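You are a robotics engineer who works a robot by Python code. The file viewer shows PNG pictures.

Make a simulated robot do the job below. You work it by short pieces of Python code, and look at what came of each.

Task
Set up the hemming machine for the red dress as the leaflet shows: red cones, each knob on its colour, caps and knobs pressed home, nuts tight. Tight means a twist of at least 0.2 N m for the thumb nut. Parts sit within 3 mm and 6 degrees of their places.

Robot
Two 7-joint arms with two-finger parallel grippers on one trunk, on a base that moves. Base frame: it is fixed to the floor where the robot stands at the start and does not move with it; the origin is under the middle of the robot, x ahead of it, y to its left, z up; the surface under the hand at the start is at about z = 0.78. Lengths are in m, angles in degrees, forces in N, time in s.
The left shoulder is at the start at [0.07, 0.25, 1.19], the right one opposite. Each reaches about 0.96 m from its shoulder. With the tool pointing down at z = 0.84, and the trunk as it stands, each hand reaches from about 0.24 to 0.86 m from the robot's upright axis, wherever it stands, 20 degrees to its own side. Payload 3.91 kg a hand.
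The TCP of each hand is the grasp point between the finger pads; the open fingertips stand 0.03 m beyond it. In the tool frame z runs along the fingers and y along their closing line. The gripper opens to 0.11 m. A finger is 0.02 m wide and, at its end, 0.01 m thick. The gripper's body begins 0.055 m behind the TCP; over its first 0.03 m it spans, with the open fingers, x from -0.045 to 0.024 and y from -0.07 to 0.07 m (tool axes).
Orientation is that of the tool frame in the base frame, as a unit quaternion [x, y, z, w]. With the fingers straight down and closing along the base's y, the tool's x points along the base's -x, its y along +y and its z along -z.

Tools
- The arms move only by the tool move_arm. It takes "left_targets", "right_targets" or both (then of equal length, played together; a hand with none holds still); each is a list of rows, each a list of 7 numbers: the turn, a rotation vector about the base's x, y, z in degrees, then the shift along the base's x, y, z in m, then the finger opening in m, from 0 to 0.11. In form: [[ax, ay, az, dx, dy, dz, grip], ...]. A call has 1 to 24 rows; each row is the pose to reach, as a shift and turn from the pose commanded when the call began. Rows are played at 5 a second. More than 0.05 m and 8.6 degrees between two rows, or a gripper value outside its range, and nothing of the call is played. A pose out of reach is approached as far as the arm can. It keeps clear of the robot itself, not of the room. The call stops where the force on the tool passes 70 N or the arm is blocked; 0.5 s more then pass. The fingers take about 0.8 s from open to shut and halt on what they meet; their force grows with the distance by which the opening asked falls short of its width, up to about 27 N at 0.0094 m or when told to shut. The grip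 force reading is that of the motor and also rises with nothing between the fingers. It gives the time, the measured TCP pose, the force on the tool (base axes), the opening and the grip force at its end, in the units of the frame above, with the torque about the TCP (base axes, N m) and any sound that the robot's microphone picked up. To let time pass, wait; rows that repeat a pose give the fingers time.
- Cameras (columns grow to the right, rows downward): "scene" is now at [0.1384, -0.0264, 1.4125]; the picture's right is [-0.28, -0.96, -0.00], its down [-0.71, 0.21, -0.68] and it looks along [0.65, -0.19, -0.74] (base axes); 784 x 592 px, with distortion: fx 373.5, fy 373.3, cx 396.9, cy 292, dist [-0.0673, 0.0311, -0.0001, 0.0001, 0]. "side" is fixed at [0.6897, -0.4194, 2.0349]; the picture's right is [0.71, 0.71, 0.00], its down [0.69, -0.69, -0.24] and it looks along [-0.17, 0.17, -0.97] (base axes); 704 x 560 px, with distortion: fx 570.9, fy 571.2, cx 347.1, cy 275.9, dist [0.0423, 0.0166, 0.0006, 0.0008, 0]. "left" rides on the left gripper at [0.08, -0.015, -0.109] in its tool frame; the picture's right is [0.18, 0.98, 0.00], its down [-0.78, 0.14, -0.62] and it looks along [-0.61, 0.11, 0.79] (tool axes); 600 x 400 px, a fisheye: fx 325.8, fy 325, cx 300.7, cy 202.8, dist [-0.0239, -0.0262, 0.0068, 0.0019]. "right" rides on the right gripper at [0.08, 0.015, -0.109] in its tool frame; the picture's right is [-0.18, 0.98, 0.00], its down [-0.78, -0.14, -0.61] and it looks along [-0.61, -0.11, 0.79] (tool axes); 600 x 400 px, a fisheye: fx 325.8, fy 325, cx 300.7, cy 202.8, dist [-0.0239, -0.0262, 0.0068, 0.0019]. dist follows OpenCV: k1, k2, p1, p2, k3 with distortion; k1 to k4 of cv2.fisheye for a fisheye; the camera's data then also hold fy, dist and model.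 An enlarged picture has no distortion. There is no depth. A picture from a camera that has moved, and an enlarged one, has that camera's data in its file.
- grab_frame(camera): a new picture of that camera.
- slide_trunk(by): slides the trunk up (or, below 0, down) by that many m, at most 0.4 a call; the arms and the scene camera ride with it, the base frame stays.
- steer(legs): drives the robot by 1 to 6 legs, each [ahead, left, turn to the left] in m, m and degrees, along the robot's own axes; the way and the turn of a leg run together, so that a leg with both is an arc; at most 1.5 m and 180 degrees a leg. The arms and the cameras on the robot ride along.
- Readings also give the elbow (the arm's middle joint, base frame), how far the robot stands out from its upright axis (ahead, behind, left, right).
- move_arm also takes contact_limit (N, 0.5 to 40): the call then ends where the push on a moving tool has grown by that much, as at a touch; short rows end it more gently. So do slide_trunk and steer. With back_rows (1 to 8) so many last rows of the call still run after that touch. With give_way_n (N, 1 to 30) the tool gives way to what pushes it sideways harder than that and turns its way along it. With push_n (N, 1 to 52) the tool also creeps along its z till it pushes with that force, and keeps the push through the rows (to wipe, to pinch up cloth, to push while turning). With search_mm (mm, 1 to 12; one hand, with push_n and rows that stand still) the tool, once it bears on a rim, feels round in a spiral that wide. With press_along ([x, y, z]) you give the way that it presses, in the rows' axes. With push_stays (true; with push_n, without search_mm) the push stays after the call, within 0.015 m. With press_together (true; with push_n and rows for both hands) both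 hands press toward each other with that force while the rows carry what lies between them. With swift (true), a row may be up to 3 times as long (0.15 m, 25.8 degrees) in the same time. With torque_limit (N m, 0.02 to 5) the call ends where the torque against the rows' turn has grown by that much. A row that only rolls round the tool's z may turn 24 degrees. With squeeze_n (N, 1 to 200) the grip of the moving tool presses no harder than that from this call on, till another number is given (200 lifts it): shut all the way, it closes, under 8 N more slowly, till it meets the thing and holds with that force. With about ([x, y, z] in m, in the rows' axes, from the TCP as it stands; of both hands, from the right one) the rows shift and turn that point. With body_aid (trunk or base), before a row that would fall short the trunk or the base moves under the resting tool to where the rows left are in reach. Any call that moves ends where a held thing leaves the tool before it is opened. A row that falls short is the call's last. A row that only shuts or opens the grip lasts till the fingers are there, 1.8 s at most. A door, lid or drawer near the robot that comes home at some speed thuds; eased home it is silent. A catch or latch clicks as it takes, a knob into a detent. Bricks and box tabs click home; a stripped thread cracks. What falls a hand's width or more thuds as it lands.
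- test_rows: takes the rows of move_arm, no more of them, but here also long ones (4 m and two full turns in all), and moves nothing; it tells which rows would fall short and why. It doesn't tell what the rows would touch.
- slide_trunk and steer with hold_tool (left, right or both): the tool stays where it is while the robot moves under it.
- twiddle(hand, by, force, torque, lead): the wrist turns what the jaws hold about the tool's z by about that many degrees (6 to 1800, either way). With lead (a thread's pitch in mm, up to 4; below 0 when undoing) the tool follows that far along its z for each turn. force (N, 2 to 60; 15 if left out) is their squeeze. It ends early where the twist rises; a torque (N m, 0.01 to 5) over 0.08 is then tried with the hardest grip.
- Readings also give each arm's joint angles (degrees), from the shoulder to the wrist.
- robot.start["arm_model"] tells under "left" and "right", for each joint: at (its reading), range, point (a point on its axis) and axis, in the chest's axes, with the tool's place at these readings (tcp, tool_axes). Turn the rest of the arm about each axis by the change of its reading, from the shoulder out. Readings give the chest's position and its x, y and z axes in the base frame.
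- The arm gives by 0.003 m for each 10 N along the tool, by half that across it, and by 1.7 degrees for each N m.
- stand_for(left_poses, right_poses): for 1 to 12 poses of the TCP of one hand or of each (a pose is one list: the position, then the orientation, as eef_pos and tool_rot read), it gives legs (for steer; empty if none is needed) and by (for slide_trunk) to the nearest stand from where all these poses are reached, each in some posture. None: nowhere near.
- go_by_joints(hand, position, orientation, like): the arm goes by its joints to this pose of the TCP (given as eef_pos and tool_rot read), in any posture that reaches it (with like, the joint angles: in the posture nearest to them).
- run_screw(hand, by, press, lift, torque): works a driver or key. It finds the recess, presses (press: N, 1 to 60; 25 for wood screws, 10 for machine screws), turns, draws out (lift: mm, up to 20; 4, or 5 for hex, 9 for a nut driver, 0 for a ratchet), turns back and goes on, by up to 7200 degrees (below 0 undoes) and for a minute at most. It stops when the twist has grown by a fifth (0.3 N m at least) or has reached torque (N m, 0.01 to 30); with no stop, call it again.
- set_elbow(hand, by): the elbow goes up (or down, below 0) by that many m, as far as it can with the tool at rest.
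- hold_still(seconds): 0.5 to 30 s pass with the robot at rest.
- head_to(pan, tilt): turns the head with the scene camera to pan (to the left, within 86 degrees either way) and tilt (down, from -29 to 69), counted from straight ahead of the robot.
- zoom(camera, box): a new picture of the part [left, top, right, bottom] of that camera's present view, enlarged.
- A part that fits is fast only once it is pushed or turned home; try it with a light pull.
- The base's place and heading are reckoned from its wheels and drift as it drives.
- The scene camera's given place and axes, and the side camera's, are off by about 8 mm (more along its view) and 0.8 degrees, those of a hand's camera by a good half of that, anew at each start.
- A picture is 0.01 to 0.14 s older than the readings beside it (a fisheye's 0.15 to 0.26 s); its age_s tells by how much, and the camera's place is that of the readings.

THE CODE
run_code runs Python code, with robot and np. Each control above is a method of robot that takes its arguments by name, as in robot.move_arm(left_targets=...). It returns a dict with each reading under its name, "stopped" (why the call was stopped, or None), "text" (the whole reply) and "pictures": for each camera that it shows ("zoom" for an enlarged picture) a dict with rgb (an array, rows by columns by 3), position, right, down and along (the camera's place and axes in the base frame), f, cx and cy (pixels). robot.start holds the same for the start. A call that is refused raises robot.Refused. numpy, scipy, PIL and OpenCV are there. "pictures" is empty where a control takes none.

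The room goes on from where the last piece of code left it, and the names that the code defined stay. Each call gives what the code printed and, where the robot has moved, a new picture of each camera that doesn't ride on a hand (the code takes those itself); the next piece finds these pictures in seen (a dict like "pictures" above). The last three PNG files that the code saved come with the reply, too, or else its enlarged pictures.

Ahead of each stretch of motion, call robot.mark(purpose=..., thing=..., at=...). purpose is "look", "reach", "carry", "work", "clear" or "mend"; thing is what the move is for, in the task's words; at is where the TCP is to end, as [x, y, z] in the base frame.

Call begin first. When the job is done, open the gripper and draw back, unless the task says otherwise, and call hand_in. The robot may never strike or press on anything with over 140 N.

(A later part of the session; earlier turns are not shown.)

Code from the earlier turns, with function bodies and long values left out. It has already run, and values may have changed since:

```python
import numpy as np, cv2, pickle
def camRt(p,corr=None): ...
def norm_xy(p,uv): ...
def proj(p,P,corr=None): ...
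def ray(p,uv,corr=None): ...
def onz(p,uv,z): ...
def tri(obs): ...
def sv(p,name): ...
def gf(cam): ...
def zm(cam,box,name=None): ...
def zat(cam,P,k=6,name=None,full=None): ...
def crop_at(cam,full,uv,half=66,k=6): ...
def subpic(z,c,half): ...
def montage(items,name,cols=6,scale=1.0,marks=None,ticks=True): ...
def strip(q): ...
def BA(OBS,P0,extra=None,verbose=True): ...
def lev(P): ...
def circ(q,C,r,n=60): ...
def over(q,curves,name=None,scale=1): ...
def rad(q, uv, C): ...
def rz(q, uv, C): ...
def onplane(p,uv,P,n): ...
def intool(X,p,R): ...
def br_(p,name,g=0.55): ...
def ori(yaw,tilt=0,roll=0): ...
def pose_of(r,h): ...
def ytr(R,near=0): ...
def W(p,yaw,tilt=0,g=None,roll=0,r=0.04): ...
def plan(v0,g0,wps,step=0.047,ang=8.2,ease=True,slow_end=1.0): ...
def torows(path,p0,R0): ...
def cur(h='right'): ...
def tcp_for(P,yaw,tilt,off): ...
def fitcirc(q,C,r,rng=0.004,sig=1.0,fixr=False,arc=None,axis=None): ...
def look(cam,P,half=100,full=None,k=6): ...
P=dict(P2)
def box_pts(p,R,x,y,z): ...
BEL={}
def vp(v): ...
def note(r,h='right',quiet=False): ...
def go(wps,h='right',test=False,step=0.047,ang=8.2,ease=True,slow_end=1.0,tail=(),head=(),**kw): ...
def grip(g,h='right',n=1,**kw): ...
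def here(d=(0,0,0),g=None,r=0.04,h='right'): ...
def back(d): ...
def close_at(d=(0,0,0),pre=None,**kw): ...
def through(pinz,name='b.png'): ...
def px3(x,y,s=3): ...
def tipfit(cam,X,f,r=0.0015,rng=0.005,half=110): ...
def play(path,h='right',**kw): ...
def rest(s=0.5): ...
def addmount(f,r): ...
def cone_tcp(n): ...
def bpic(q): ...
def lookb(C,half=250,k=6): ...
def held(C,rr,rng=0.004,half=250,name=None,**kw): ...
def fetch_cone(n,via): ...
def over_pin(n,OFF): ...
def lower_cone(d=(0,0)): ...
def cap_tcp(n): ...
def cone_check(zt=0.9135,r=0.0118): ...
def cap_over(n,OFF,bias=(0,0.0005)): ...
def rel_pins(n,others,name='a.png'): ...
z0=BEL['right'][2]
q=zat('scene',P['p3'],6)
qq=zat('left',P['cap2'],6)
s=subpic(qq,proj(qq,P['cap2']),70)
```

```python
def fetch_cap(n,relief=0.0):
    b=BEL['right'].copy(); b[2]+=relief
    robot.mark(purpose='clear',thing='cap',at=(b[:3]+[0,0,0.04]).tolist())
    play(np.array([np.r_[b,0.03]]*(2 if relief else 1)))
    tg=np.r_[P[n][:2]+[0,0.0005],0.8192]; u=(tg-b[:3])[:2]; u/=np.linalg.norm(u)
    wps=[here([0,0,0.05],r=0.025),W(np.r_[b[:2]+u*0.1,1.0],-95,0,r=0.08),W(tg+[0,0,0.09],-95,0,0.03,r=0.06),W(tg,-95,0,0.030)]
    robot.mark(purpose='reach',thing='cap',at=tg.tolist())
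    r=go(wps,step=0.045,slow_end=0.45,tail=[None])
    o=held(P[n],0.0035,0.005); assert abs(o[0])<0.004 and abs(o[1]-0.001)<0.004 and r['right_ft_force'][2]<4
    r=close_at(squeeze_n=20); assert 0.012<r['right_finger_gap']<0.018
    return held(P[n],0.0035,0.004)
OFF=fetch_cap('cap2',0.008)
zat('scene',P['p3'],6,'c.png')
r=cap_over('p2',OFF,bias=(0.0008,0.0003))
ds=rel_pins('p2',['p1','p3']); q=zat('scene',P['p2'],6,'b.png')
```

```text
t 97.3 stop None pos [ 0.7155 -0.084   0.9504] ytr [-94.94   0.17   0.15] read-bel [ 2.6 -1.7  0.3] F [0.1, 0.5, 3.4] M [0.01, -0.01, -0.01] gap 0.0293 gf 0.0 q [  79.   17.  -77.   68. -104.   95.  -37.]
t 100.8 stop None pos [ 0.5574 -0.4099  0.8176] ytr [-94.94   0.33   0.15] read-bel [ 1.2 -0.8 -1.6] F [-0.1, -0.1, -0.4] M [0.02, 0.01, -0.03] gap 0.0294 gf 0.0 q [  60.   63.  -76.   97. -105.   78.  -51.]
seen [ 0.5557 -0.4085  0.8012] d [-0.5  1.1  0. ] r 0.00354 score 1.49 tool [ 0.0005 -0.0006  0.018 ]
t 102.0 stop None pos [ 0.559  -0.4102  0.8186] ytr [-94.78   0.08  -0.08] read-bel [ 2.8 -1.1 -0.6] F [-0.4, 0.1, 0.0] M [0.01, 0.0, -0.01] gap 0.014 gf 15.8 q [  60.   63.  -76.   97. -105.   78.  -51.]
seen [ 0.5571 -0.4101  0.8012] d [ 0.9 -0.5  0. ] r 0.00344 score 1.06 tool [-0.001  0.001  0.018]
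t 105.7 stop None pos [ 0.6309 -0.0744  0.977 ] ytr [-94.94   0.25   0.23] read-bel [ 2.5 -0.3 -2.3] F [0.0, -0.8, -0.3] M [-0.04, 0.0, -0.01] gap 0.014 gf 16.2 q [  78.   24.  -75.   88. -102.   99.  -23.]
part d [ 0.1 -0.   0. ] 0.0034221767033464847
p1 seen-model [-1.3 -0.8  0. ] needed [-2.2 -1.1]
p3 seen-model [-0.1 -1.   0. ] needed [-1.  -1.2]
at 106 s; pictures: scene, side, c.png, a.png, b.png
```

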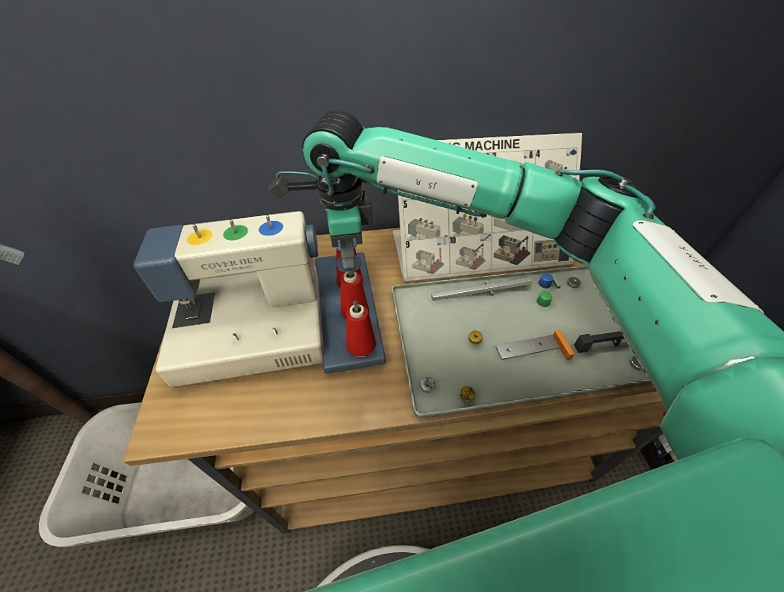

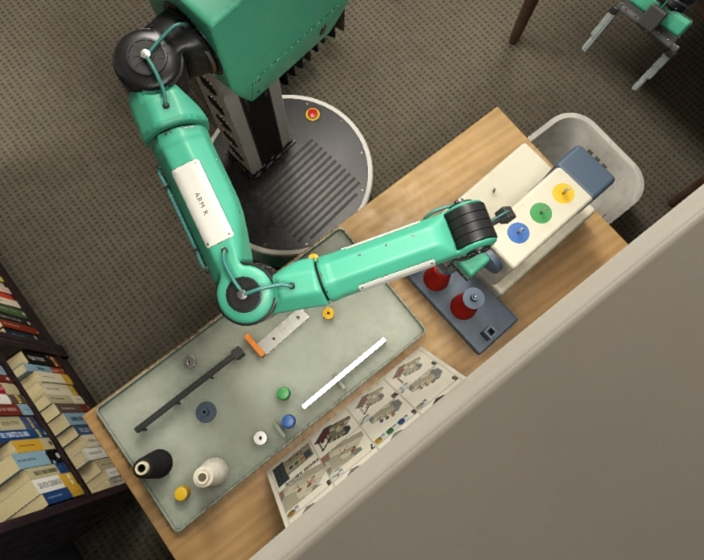

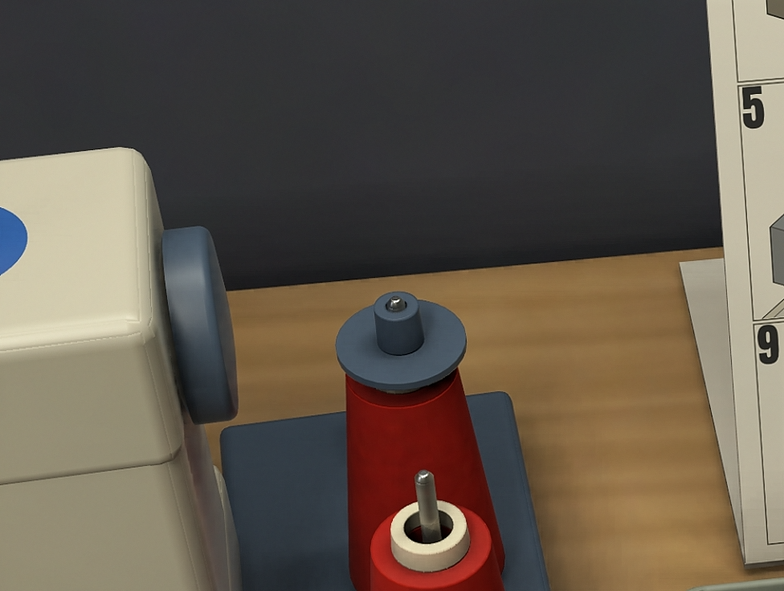

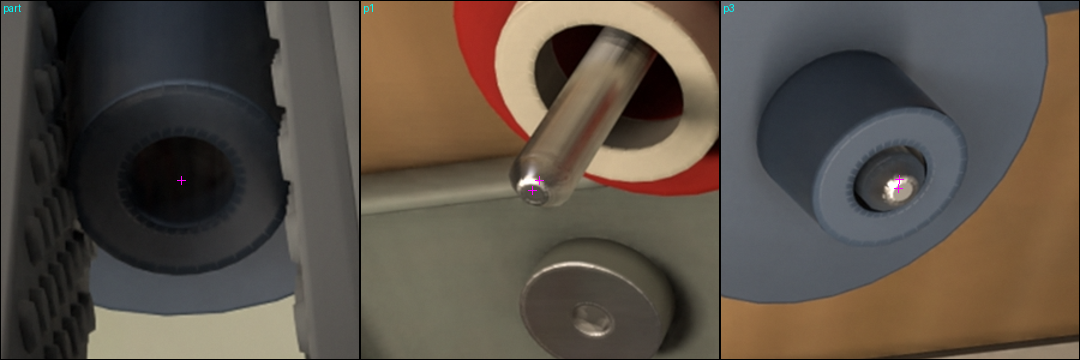

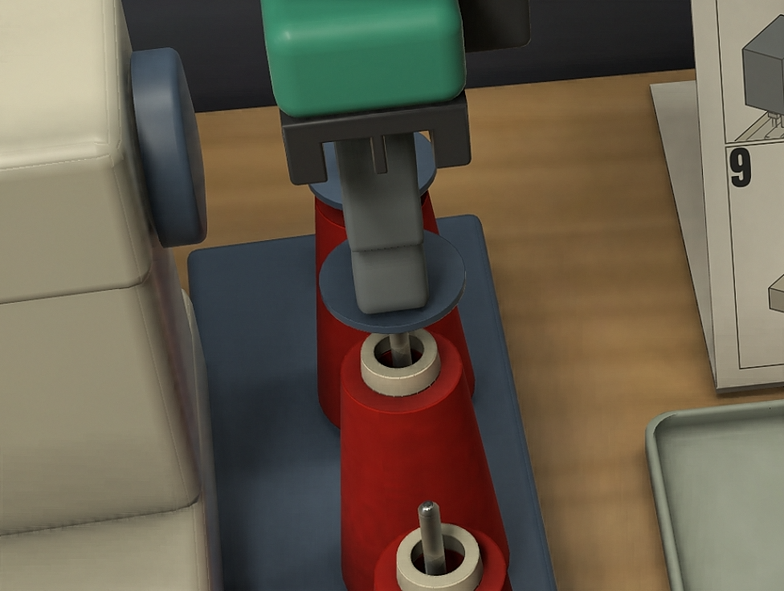

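```python
def press_on(d,depth,thing,limit=12,extra=0.007,step=0.005):
    robot.mark(purpose='work',thing=thing,at=(BEL['right'][:3]+[d[0],d[1],-depth]).tolist())
    z0=BEL['right'][2]
    r=go([here([d[0],d[1],-0.002],r=0.001),here([d[0],d[1],-depth-extra])],step=step,ease=False,contact_limit=limit)
    print('went',round(z0-BEL['right'][2],4),'of',depth); return r,z0-BEL['right'][2]
r,w=press_on((-0.0015,-0.0009),0.028,'cap')
q=zat('scene',P['p2'],6,'b.png'); zat('right',P['p2'],4,'a.png')
```

```text
t 108.2 stop stopped in row 8 (right hand): the force on the tool changed by as much as was asked; the commanded pose now lies on the row's line, as far along as the tool got pos [ 0.6299 -0.0746  0.9502] ytr [-94.86   0.51   0.63] read-bel [ 3.   0.4 -2.3] F [1.9, 1.7, 3.5] M [0.01, -0.05, 0.02] gap 0.014 gf 15.9 q [  76.   24.  -76.   88. -104.   97.  -23.]
   TEXT: ['heard: snap', "stopped in row 8 (right hand): the force on the tool changed by as much as was asked; the commanded pose now lies on the row's line, as far along as the tool got"]
went 0.0268 of 0.028
at 108 s; pictures: scene, side, b.png, a.png
```

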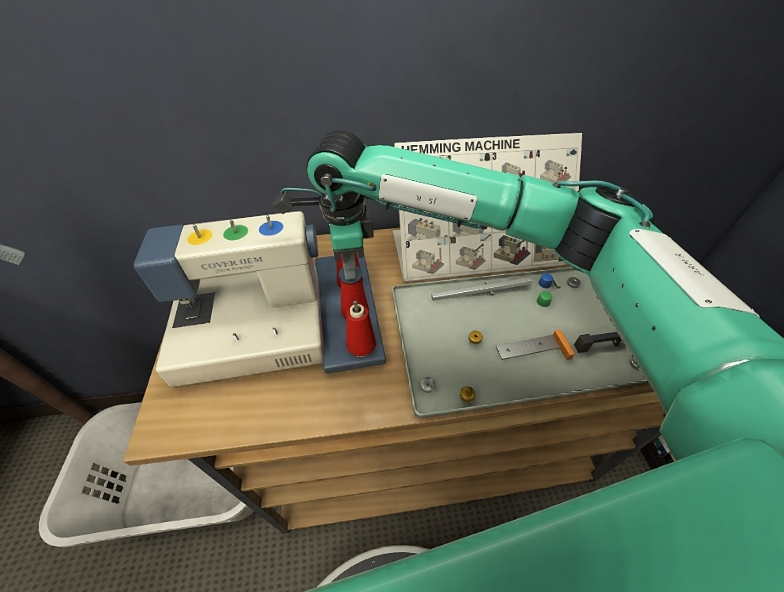

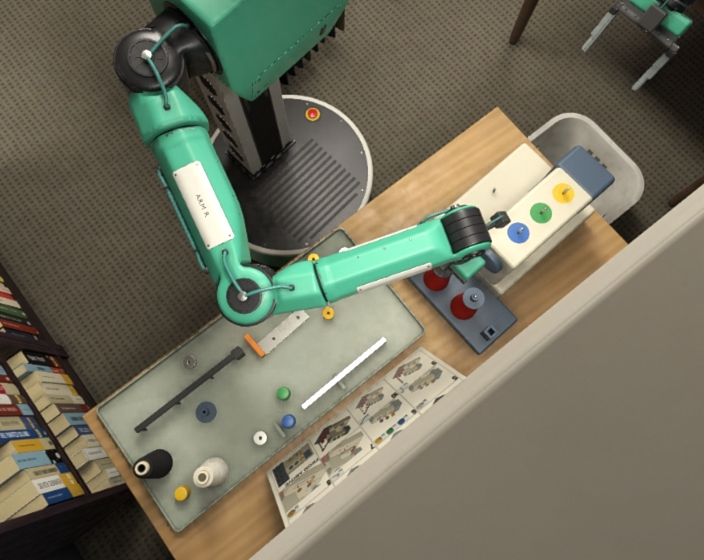

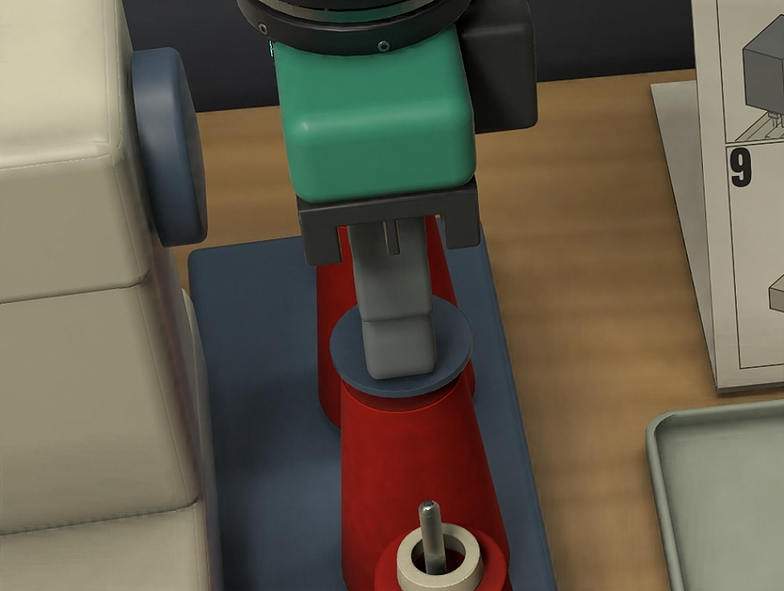

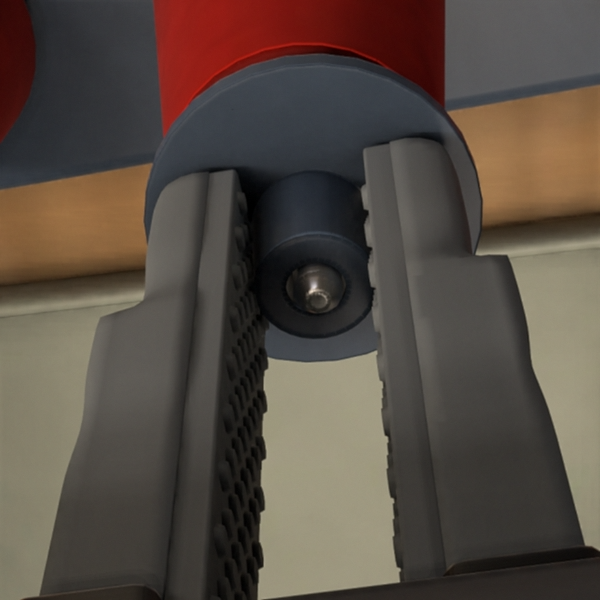

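```python
BEL['right'][2]-=0.0015
OFF=fetch_cap('cap3')
r=cap_over('p1',OFF,bias=(-0.0008,-0.0003))
ds=rel_pins('p1',['p2','p3']); q=zat('scene',P['p1'],6,'b.png'); q=zat('left',P['p1'],6,'c.png')
```

```text
t 108.7 stop None pos [ 0.6293 -0.0759  0.9495] ytr [-94.78   0.     0.  ] read-bel [ 2.4 -0.9 -1.5] F [1.6, 0.8, 1.5] M [-0.01, -0.02, -0.04] gap 0.0303 gf 0.2 q [  76.   24.  -76.   88. -103.   97.  -23.]
t 113.6 stop None pos [ 0.4766 -0.623   0.8175] ytr [-94.78   0.08  -0.08] read-bel [ 3.8 -0.3 -1.7] F [0.1, 0.1, -0.6] M [-0.03, -0.02, 0.04] gap 0.0304 gf 0.0 q [ 52.  82. -74.  89. -94.  68. -78.]
seen [ 0.4703 -0.6244  0.8012] d [-2.5 -1.1  0. ] r 0.00357 score 1.44 tool [-0.0018 -0.0024  0.018 ]
t 114.4 stop None pos [ 0.4764 -0.6227  0.8175] ytr [-94.78   0.08   0.08] read-bel [ 3.6  0.  -1.7] F [0.4, 0.7, -0.5] M [0.04, 0.01, 0.0] gap 0.0152 gf 17.8 q [ 52.  83. -74.  89. -95.  68. -78.]
seen [ 0.4736 -0.6253  0.8012] d [ 0.8 -2.   0. ] r 0.00348 score 1.03 tool [-0.0025  0.001   0.018 ]
t 119.4 stop None pos [ 0.5457 -0.0677  0.979 ] ytr [-94.78  -0.08   0.08] read-bel [ 3.  -1.1 -0.5] F [-0.3, 0.3, 0.3] M [0.0, -0.03, 0.02] gap 0.0151 gf 17.3 q [ 79.  28. -78. 104. -98.  98. -10.]
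part d [0. 0. 0.] 0.0035307762241216824
p2 seen-model [-0.1 -1.1  0. ] needed [ 0.7 -0.8]
p3 seen-model [-0.9 -1.2  0. ] needed [-0.1 -1. ]
at 119 s; pictures: scene, side, a.png, b.png, c.png
```

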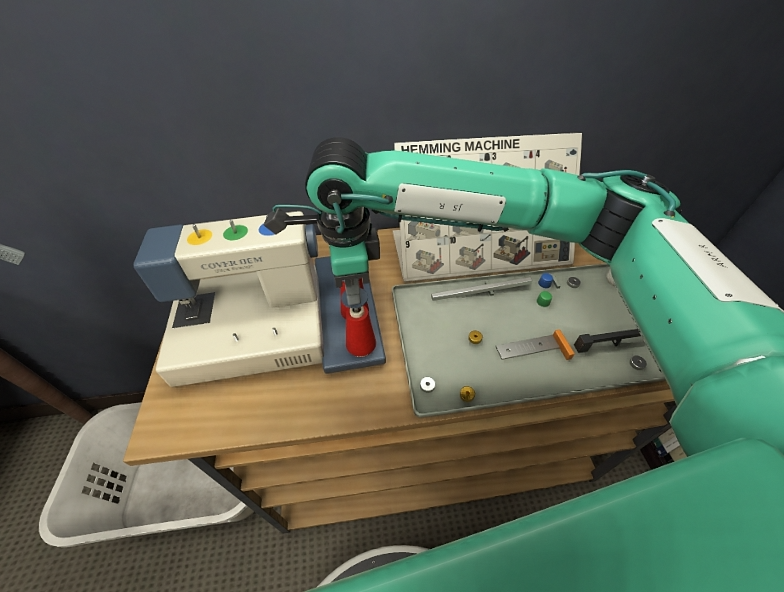

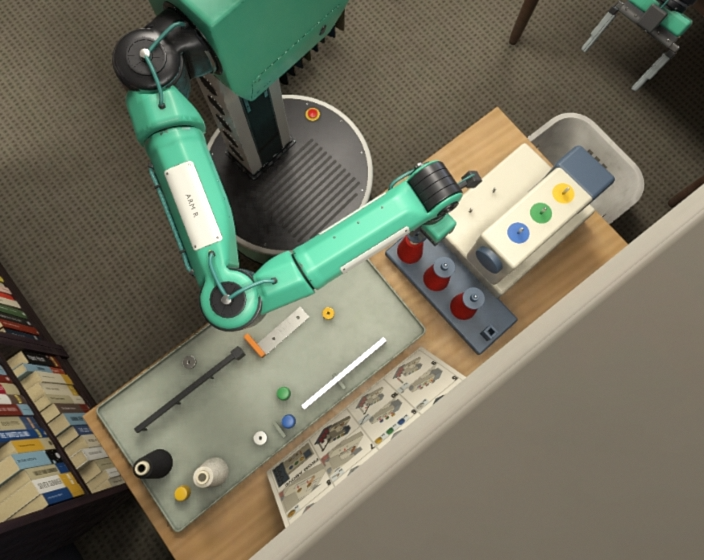

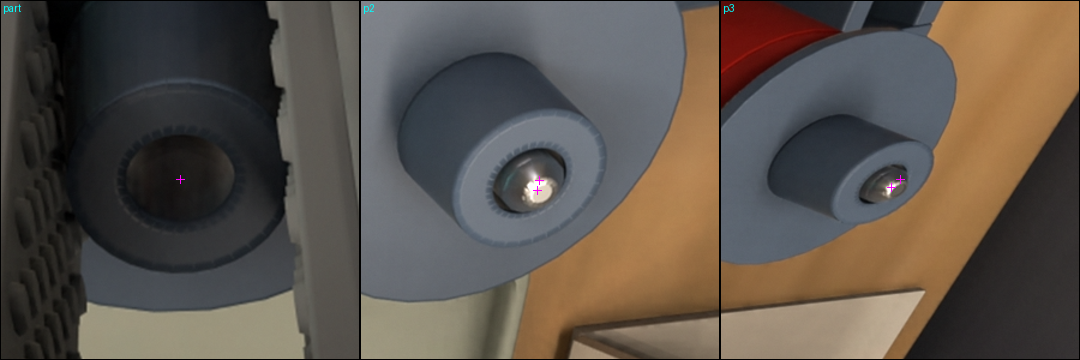

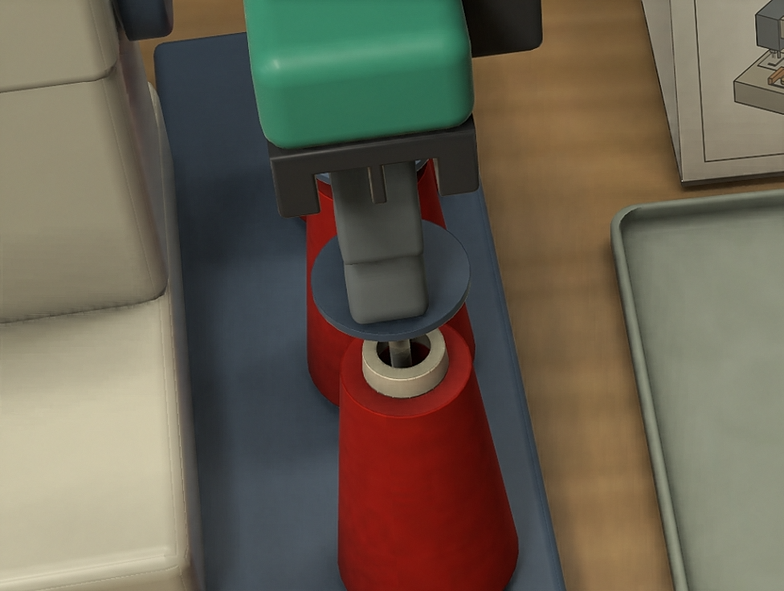

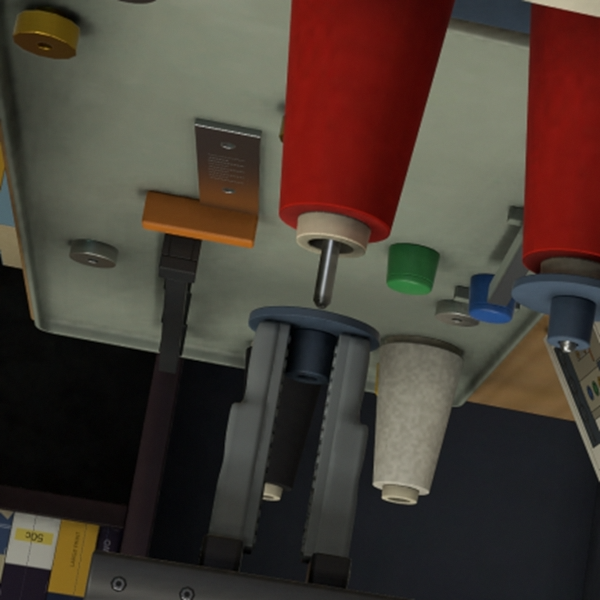

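```python
r,w=press_on((0.0013,-0.0005),0.028,'cap')
zat('left',P['p1'],6,'a.png')
for z in (1.09,1.035):
    go([here([0,0,0.14]),W([0.6975,0.164,1.12],-95,0),W([0.6975,0.164,z],-95,0)],test=True)
```

```text
t 121.8 stop stopped in row 8 (right hand): the force on the tool changed by as much as was asked; the commanded pose now lies on the row's line, as far along as the tool got pos [ 0.5465 -0.0671  0.9496] ytr [-94.78  -0.08   0.08] read-bel [ 2.5  0.  -0.5] F [-2.5, 1.2, 3.0] M [0.06, 0.04, -0.02] gap 0.0151 gf 17.5 q [  76.   28.  -80.  104. -101.   96.  -11.]
   TEXT: ['heard: snap', "stopped in row 8 (right hand): the force on the tool changed by as much as was asked; the commanded pose now lies on the row's line, as far along as the tool got"]
went 0.0294 of 0.028
11 rows: every row is in reach
12 rows: every row is in reach
at 122 s; pictures: scene, side, a.png
```

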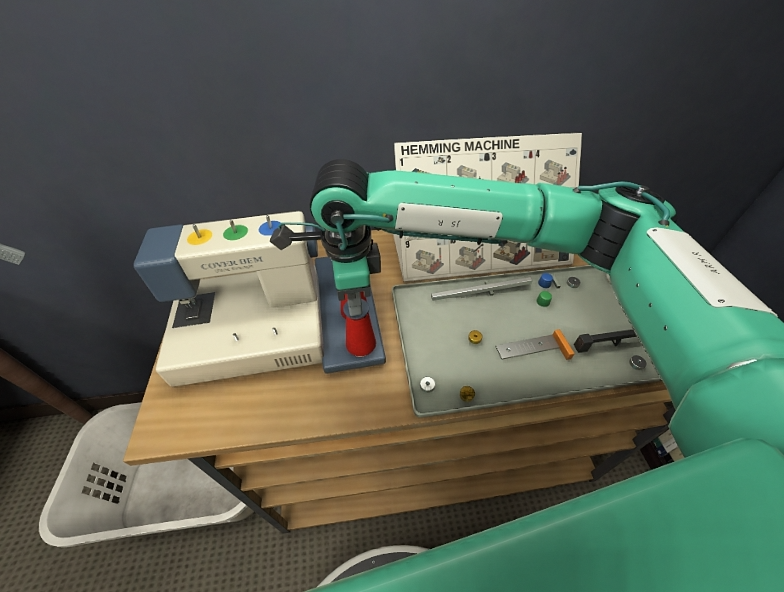

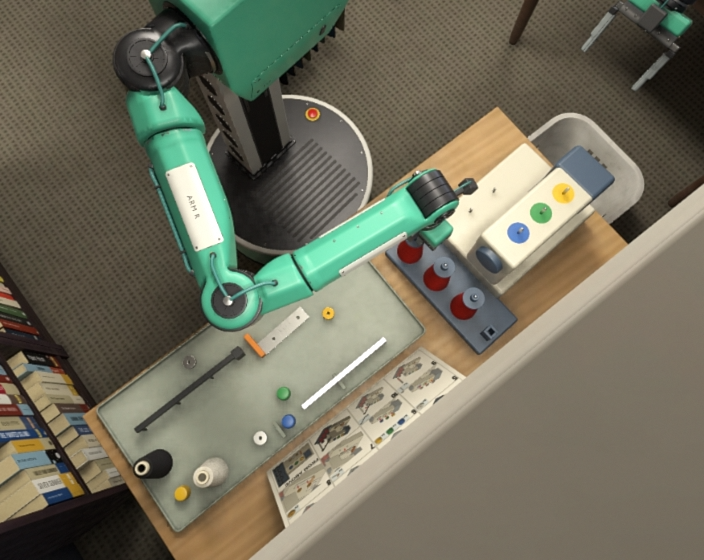

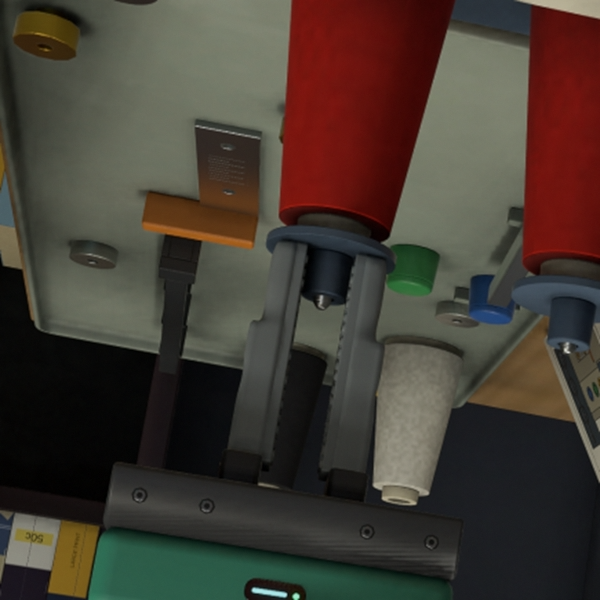

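```python
robot.mark(purpose='clear',thing='cap',at=(BEL['right'][:3]+[0,0,0.04]).tolist())
grip(0.032)
def disc_tcp(n): return np.r_[P[n][:2]+[-0.001,0.0],0.8168]
tg=disc_tcp('d1')
wps=[here([0,0,0.05],r=0.025),W(tg+[0,0,0.15],-95,0,0.04,r=0.07),W(tg,-95,0,0.04)]
robot.mark(purpose='reach',thing='tension disc',at=tg.tolist())
r=go(wps,step=0.043,slow_end=0.4,tail=[None])
o=held(P['d1'],0.0127,0.005,name='a.png'); zat('scene',P['d1'],6,'b.png'); zat('scene',P['p2']-[0,0,0.04],4,'c.png')
```

```text
t 122.4 stop None pos [ 0.5464 -0.0681  0.9502] ytr [-94.78   0.     0.  ] read-bel [ 2.4 -1.   0.1] F [-0.7, 0.2, 3.6] M [0.03, 0.03, 0.01] gap 0.0321 gf 0.1 q [  76.   28.  -80.  104. -101.   96.  -11.]
t 124.8 stop None pos [ 0.4411 -0.1698  0.8138] ytr [-94.62   0.01   0.16] read-bel [ 2.  -0.3 -3. ] F [-0.1, 0.1, 0.1] M [0.02, -0.02, 0.03] gap 0.0397 gf 0.0 q [  61.   46.  -86.  121. -117.   86.  -10.]
seen [ 0.4399 -0.168   0.7924] d [-0.2  1.5  0. ] r 0.01306 score 1.6 tool [0.0015 0.0007 0.0244]
at 125 s; pictures: scene, side, a.png, b.png, c.png
```

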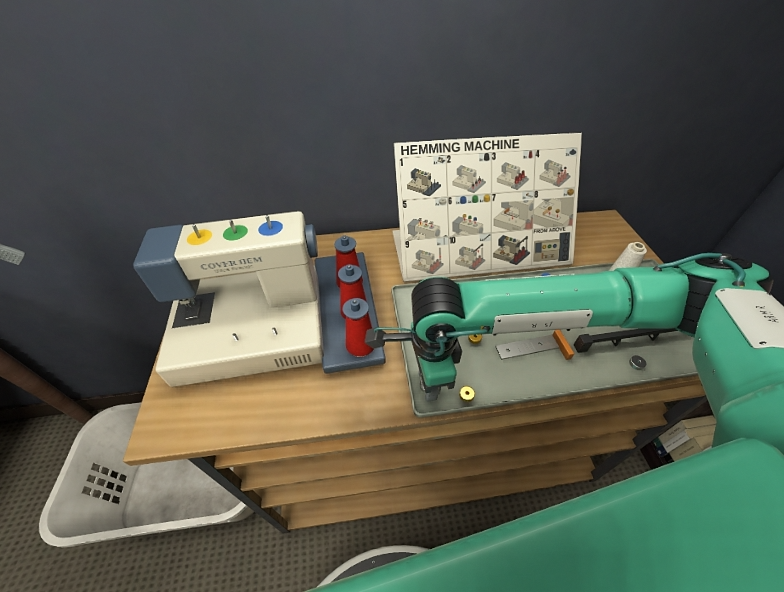

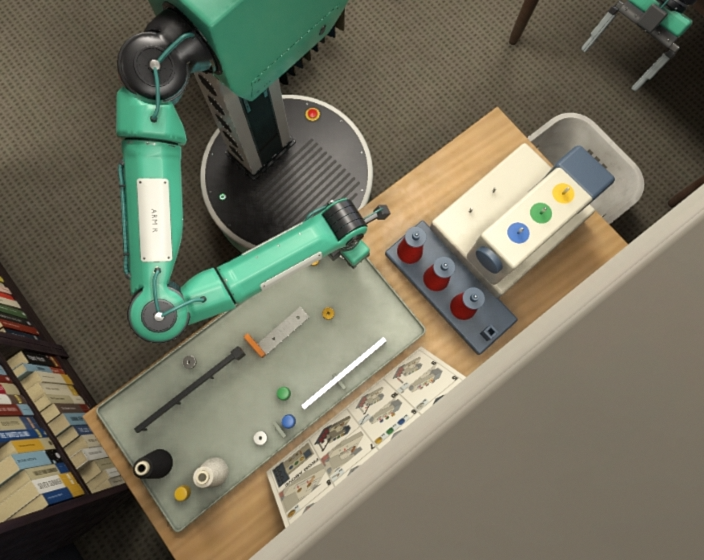

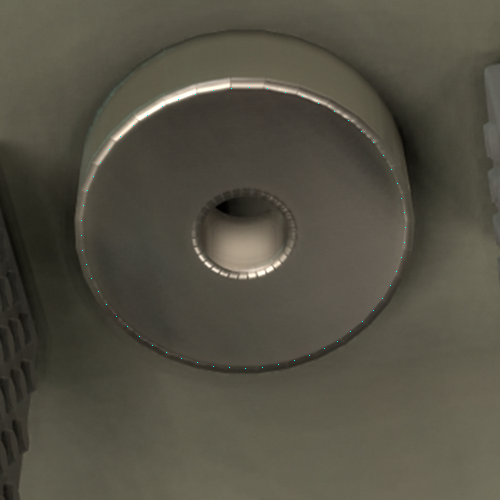

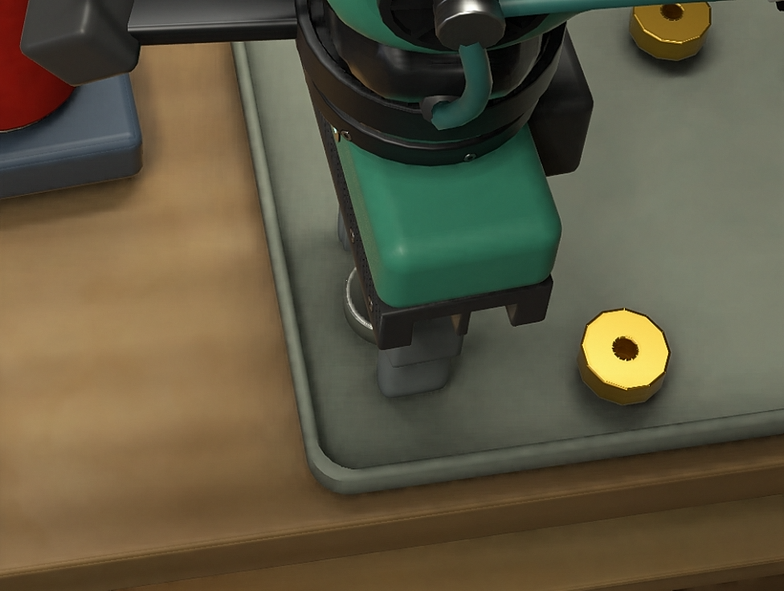

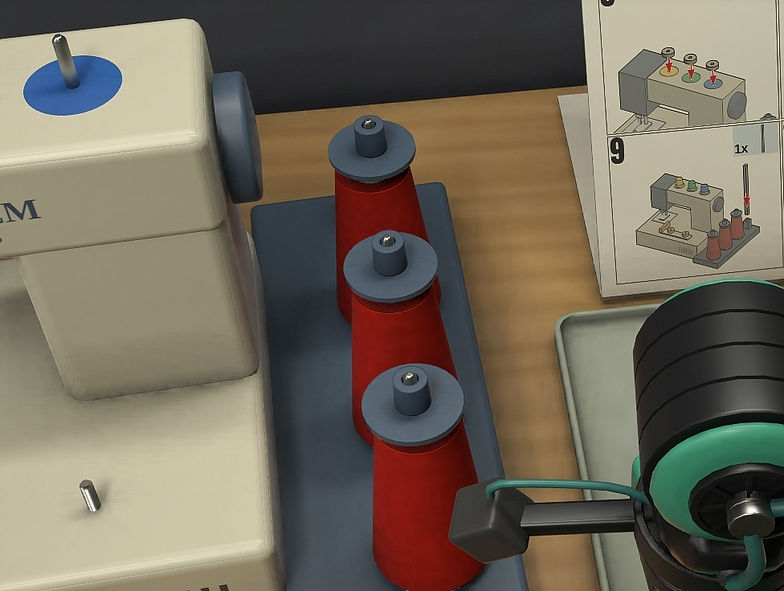

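```python
r=close_at(squeeze_n=16); assert 0.022<r['right_finger_gap']<0.029
OFF=held(P['d1'],0.0127,0.004)
def over_post(n,OFF,h,thing,via,bias=(-0.0005,0.0),gap=0.008):
    tg=tcp_for(P[n]+[*bias,h+gap],-95,0,OFF); b=BEL['right'][:3]
    u=(b-tg)[:2]; u/=np.linalg.norm(u)
    wps=[here([0,0,0.12],r=0.07)]+via+[W(tg+[*(u*0.12),0.03],-95,0,r=0.07),W(tg+[0,0,0.02],-95,0,r=0.014),W(tg,-95,0)]
    robot.mark(purpose='carry',thing=thing,at=tg.tolist())
    return go(wps,step=0.045,slow_end=0.35,tail=[None,None])
r=over_post('ky',OFF,0.008,'tension disc',[W([0.50,-0.09,1.07],-95,0,r=0.08)])
def views(C,k=6):
    V={'scene':zat('scene',C,6,'a.png'),'left':zat('left',C,6,'b.png'),'right':bpic(zat('right',C,4,'c.png'))}
    return V
V=views(P['ky'])
```

```text
t 125.5 stop None pos [ 0.4409 -0.1698  0.8143] ytr [-94.62  -0.08   0.08] read-bel [ 1.8 -0.3 -2.5] F [-0.2, 0.6, 2.1] M [0.04, -0.04, -0.03] gap 0.0271 gf 11.5 q [  61.   46.  -86.  121. -117.   86.  -10.]
seen [ 0.4401 -0.1696  0.7924] d [ 0.  -0.1  0. ] r 0.01336 score 1.5 tool [-0.0001  0.001   0.0244]
t 129.9 stop None pos [0.6976 0.1633 1.0687] ytr [-94.62  -0.16   0.17] read-bel [ 1.7 -0.9 -1. ] F [0.3, 0.4, 0.8] M [-0.03, 0.01, -0.01] gap 0.027 gf 15.9 q [ 95. -17. -84.  34. -92.  96. -34.]
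at 130 s; pictures: scene, side, a.png, b.png, c.png
```

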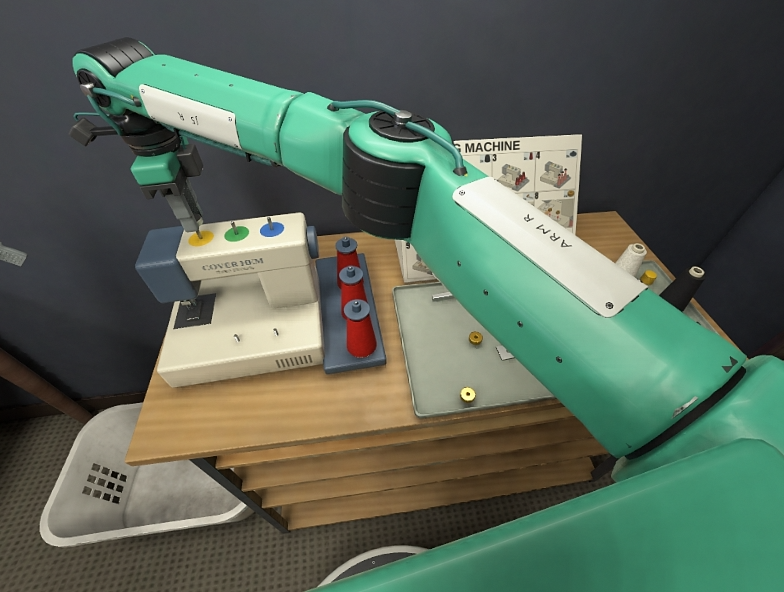

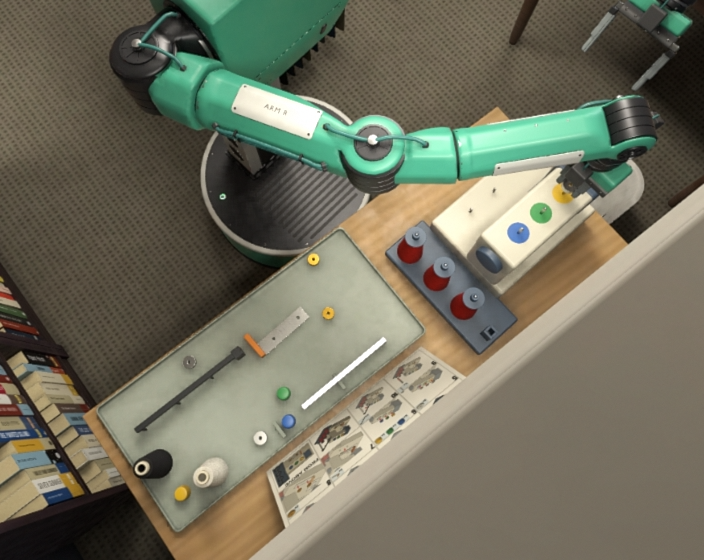

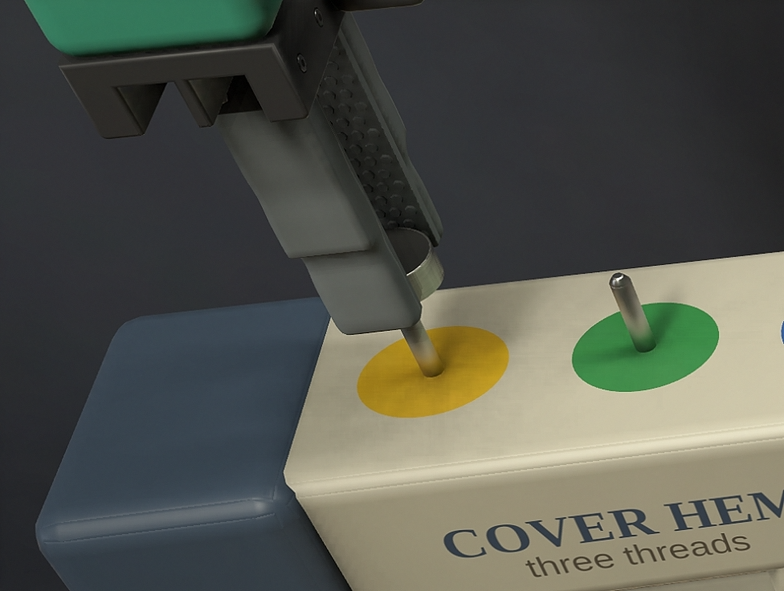

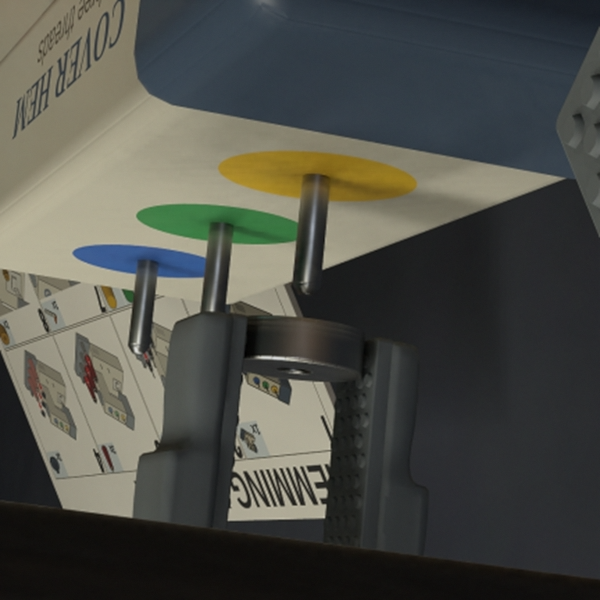

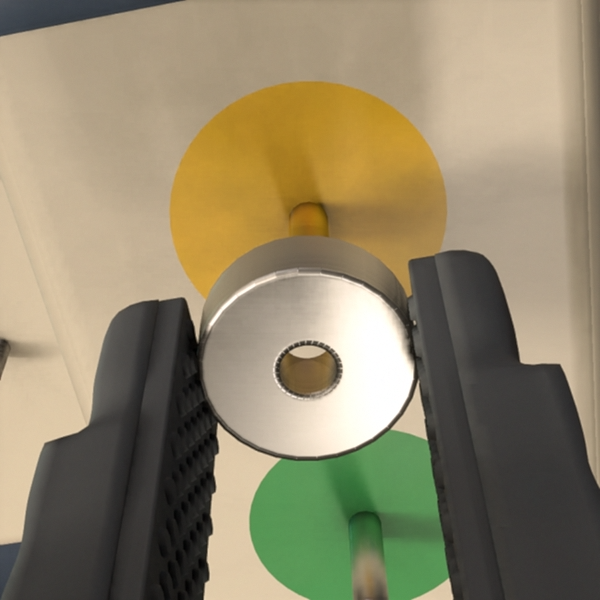

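```python
ZT=1.0035
for n in ('kg','kb'):
    o=[]
    for cam in ('scene','side'):
        C=np.r_[P[n][:2],ZT]; q=look(cam,C,130); c,r_,s=fitcirc(q,C,0.022,0.003); o.append((q,proj(q,c),c,r_))
    X,e=tri([a[:2] for a in o]); print(n,X,e,[a[3]*np.linalg.norm(X-camRt(a[0])[1])/np.linalg.norm(a[2]-camRt(a[0])[1]) for a in o])
def fit3(q,C,rt,rng=0.004,r0=None,**kw):
    c,r_,s=fitcirc(q,C,r0 or rt,rng,**kw); t=camRt(q)[1]; return t+(c-t)*rt/r_,c,r_
def shiftpic(q,d): return dict(q,position=np.array(q['position'])+d)
q=V['right']; C=np.r_[P['ky'][:2],ZT]
X,c,r_=fit3(q,C,0.022,arc=(-25,195)); print('ring',X-C,r_)
p,R=vp(BEL['right']); D=p+R.apply(OFF); ch,rh,s=fitcirc(q,D,0.0038,0.003); print('hole',ch-D,rh)
over(q,[circ(q,c,r_),circ(q,ch,rh,30)],'a.png')
ql=V['left']; tl=onplane(ql,(305,293),P['ky'],np.array([0,1.,0])); hl=onplane(ql,(293,370),P['ky'],np.array([0,1.,0])); print('left: tip',tl-P['ky'],'hole-tip',hl-tl)
print('hand: hole - ring',ch-X)
```

```text
kg [0.6928 0.1043 1.0036] [np.float64(0.0), np.float64(0.0)] [np.float64(0.0208466501895347), np.float64(0.020791508445881457)]
kb [0.6881 0.0448 1.0036] [np.float64(0.0), np.float64(0.0)] [np.float64(0.020850294511549537), np.float64(0.020818186331567505)]
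ring [-0.0006 -0.0029 -0.0083] 0.02100265443787066
hole [-0.0004 -0.      0.    ] 0.003806817500934777
left: tip [ 0.0028  0.     -0.0013] hole-tip [-0.001   0.      0.0166]
hand: hole - ring [-0.0003  0.0029  0.0501]
at 130 s; pictures: a.png
```

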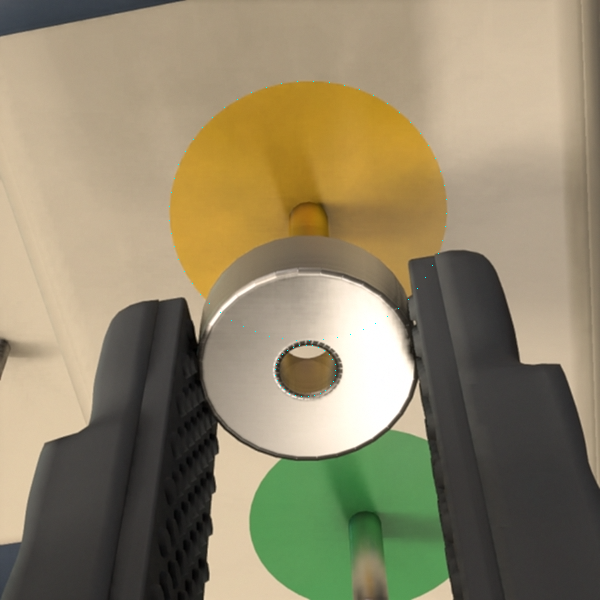

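```python
def set_on(d,depth,thing,limit=4,extra=0.004,step=0.005):
    robot.mark(purpose='carry',thing=thing,at=(BEL['right'][:3]+[d[0],d[1],-depth]).tolist())
    z0=BEL['right'][2]
    r=go([here([d[0],d[1],-0.002],r=0.001),here([d[0],d[1],-depth-extra])],step=step,ease=False,contact_limit=limit)
    print('went',round(z0-BEL['right'][2],4),'of',depth); return r,z0-BEL['right'][2]
r,w=set_on((0.0011,0.0008),0.034,'tension disc')
zat('left',P['ky'],6,'b.png');zat('right',P['ky']-[0,0,0.02],4,'c.png')
```

```text
t 132.2 stop stopped in row 8 (right hand): the force on the tool changed by as much as was asked; the commanded pose now lies on the row's line, as far along as the tool got pos [0.7003 0.1633 1.0352] ytr [-94.62  -0.16   0.17] read-bel [ 3.3 -1.7 -1. ] F [0.0, 0.3, 0.6] M [0.01, -0.05, -0.01] gap 0.027 gf 15.6 q [ 92. -17. -85.  34. -93.  94. -34.]
   TEXT: ["stopped in row 8 (right hand): the force on the tool changed by as much as was asked; the commanded pose now lies on the row's line, as far along as the tool got"]
went 0.0335 of 0.034
at 132 s; pictures: scene, side, b.png, c.png
```

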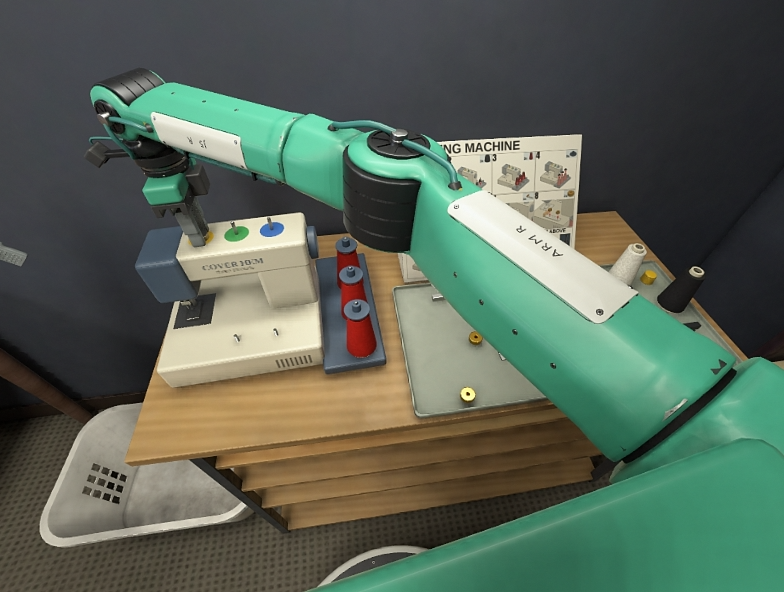

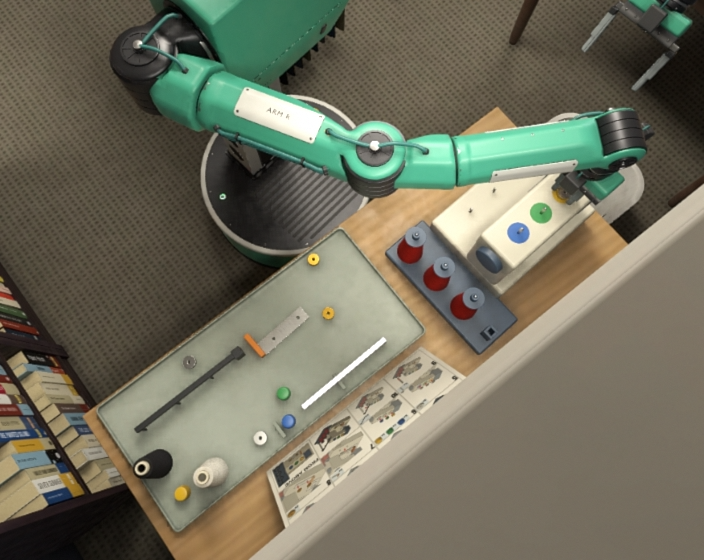

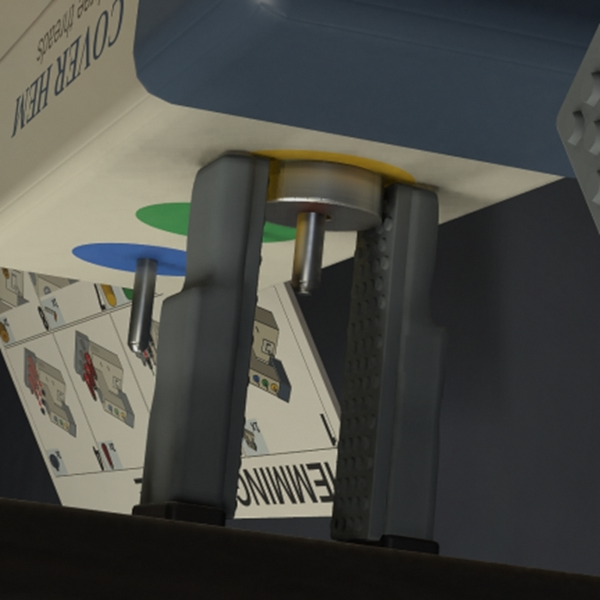

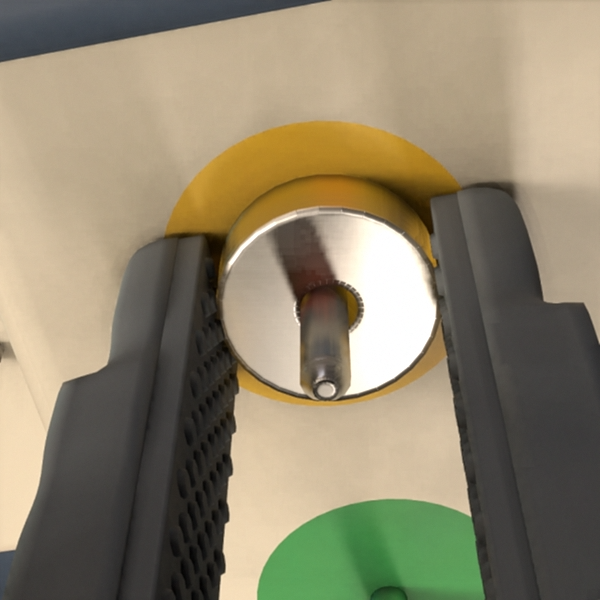

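```python
def fingers(C,yaw,g,z=0.786):
    R=ori(yaw); out=[]
    for s in (-1,1):
        pts=np.array([[-0.01,s*g/2,0],[0.01,s*g/2,0],[0.01,s*(g/2+0.011),0],[-0.01,s*(g/2+0.011),0],[-0.01,s*g/2,0]])
        out.append(np.vstack([np.linspace(pts[i],pts[i+1],15) for i in range(4)]))
    return np.r_[C[:2],z]+R.apply(np.vstack(out))
q=zm('side',[160,375,320,510])
over(q,[proj(q,fingers(P['d3'],-95,0.038)),proj(q,fingers(P['Kb'],-95,0.042)),proj(q,fingers(P['Kg'],-95,0.042)),proj(q,fingers(P['Ky'],-95,0.042))],'a.png',scale=1.3)
q=zm('side',[110,320,270,450])
over(q,[proj(q,fingers(P['d2'],-95,0.038))],'b.png',scale=1.3)
```

```text
at 132 s; pictures: a.png, b.png
```

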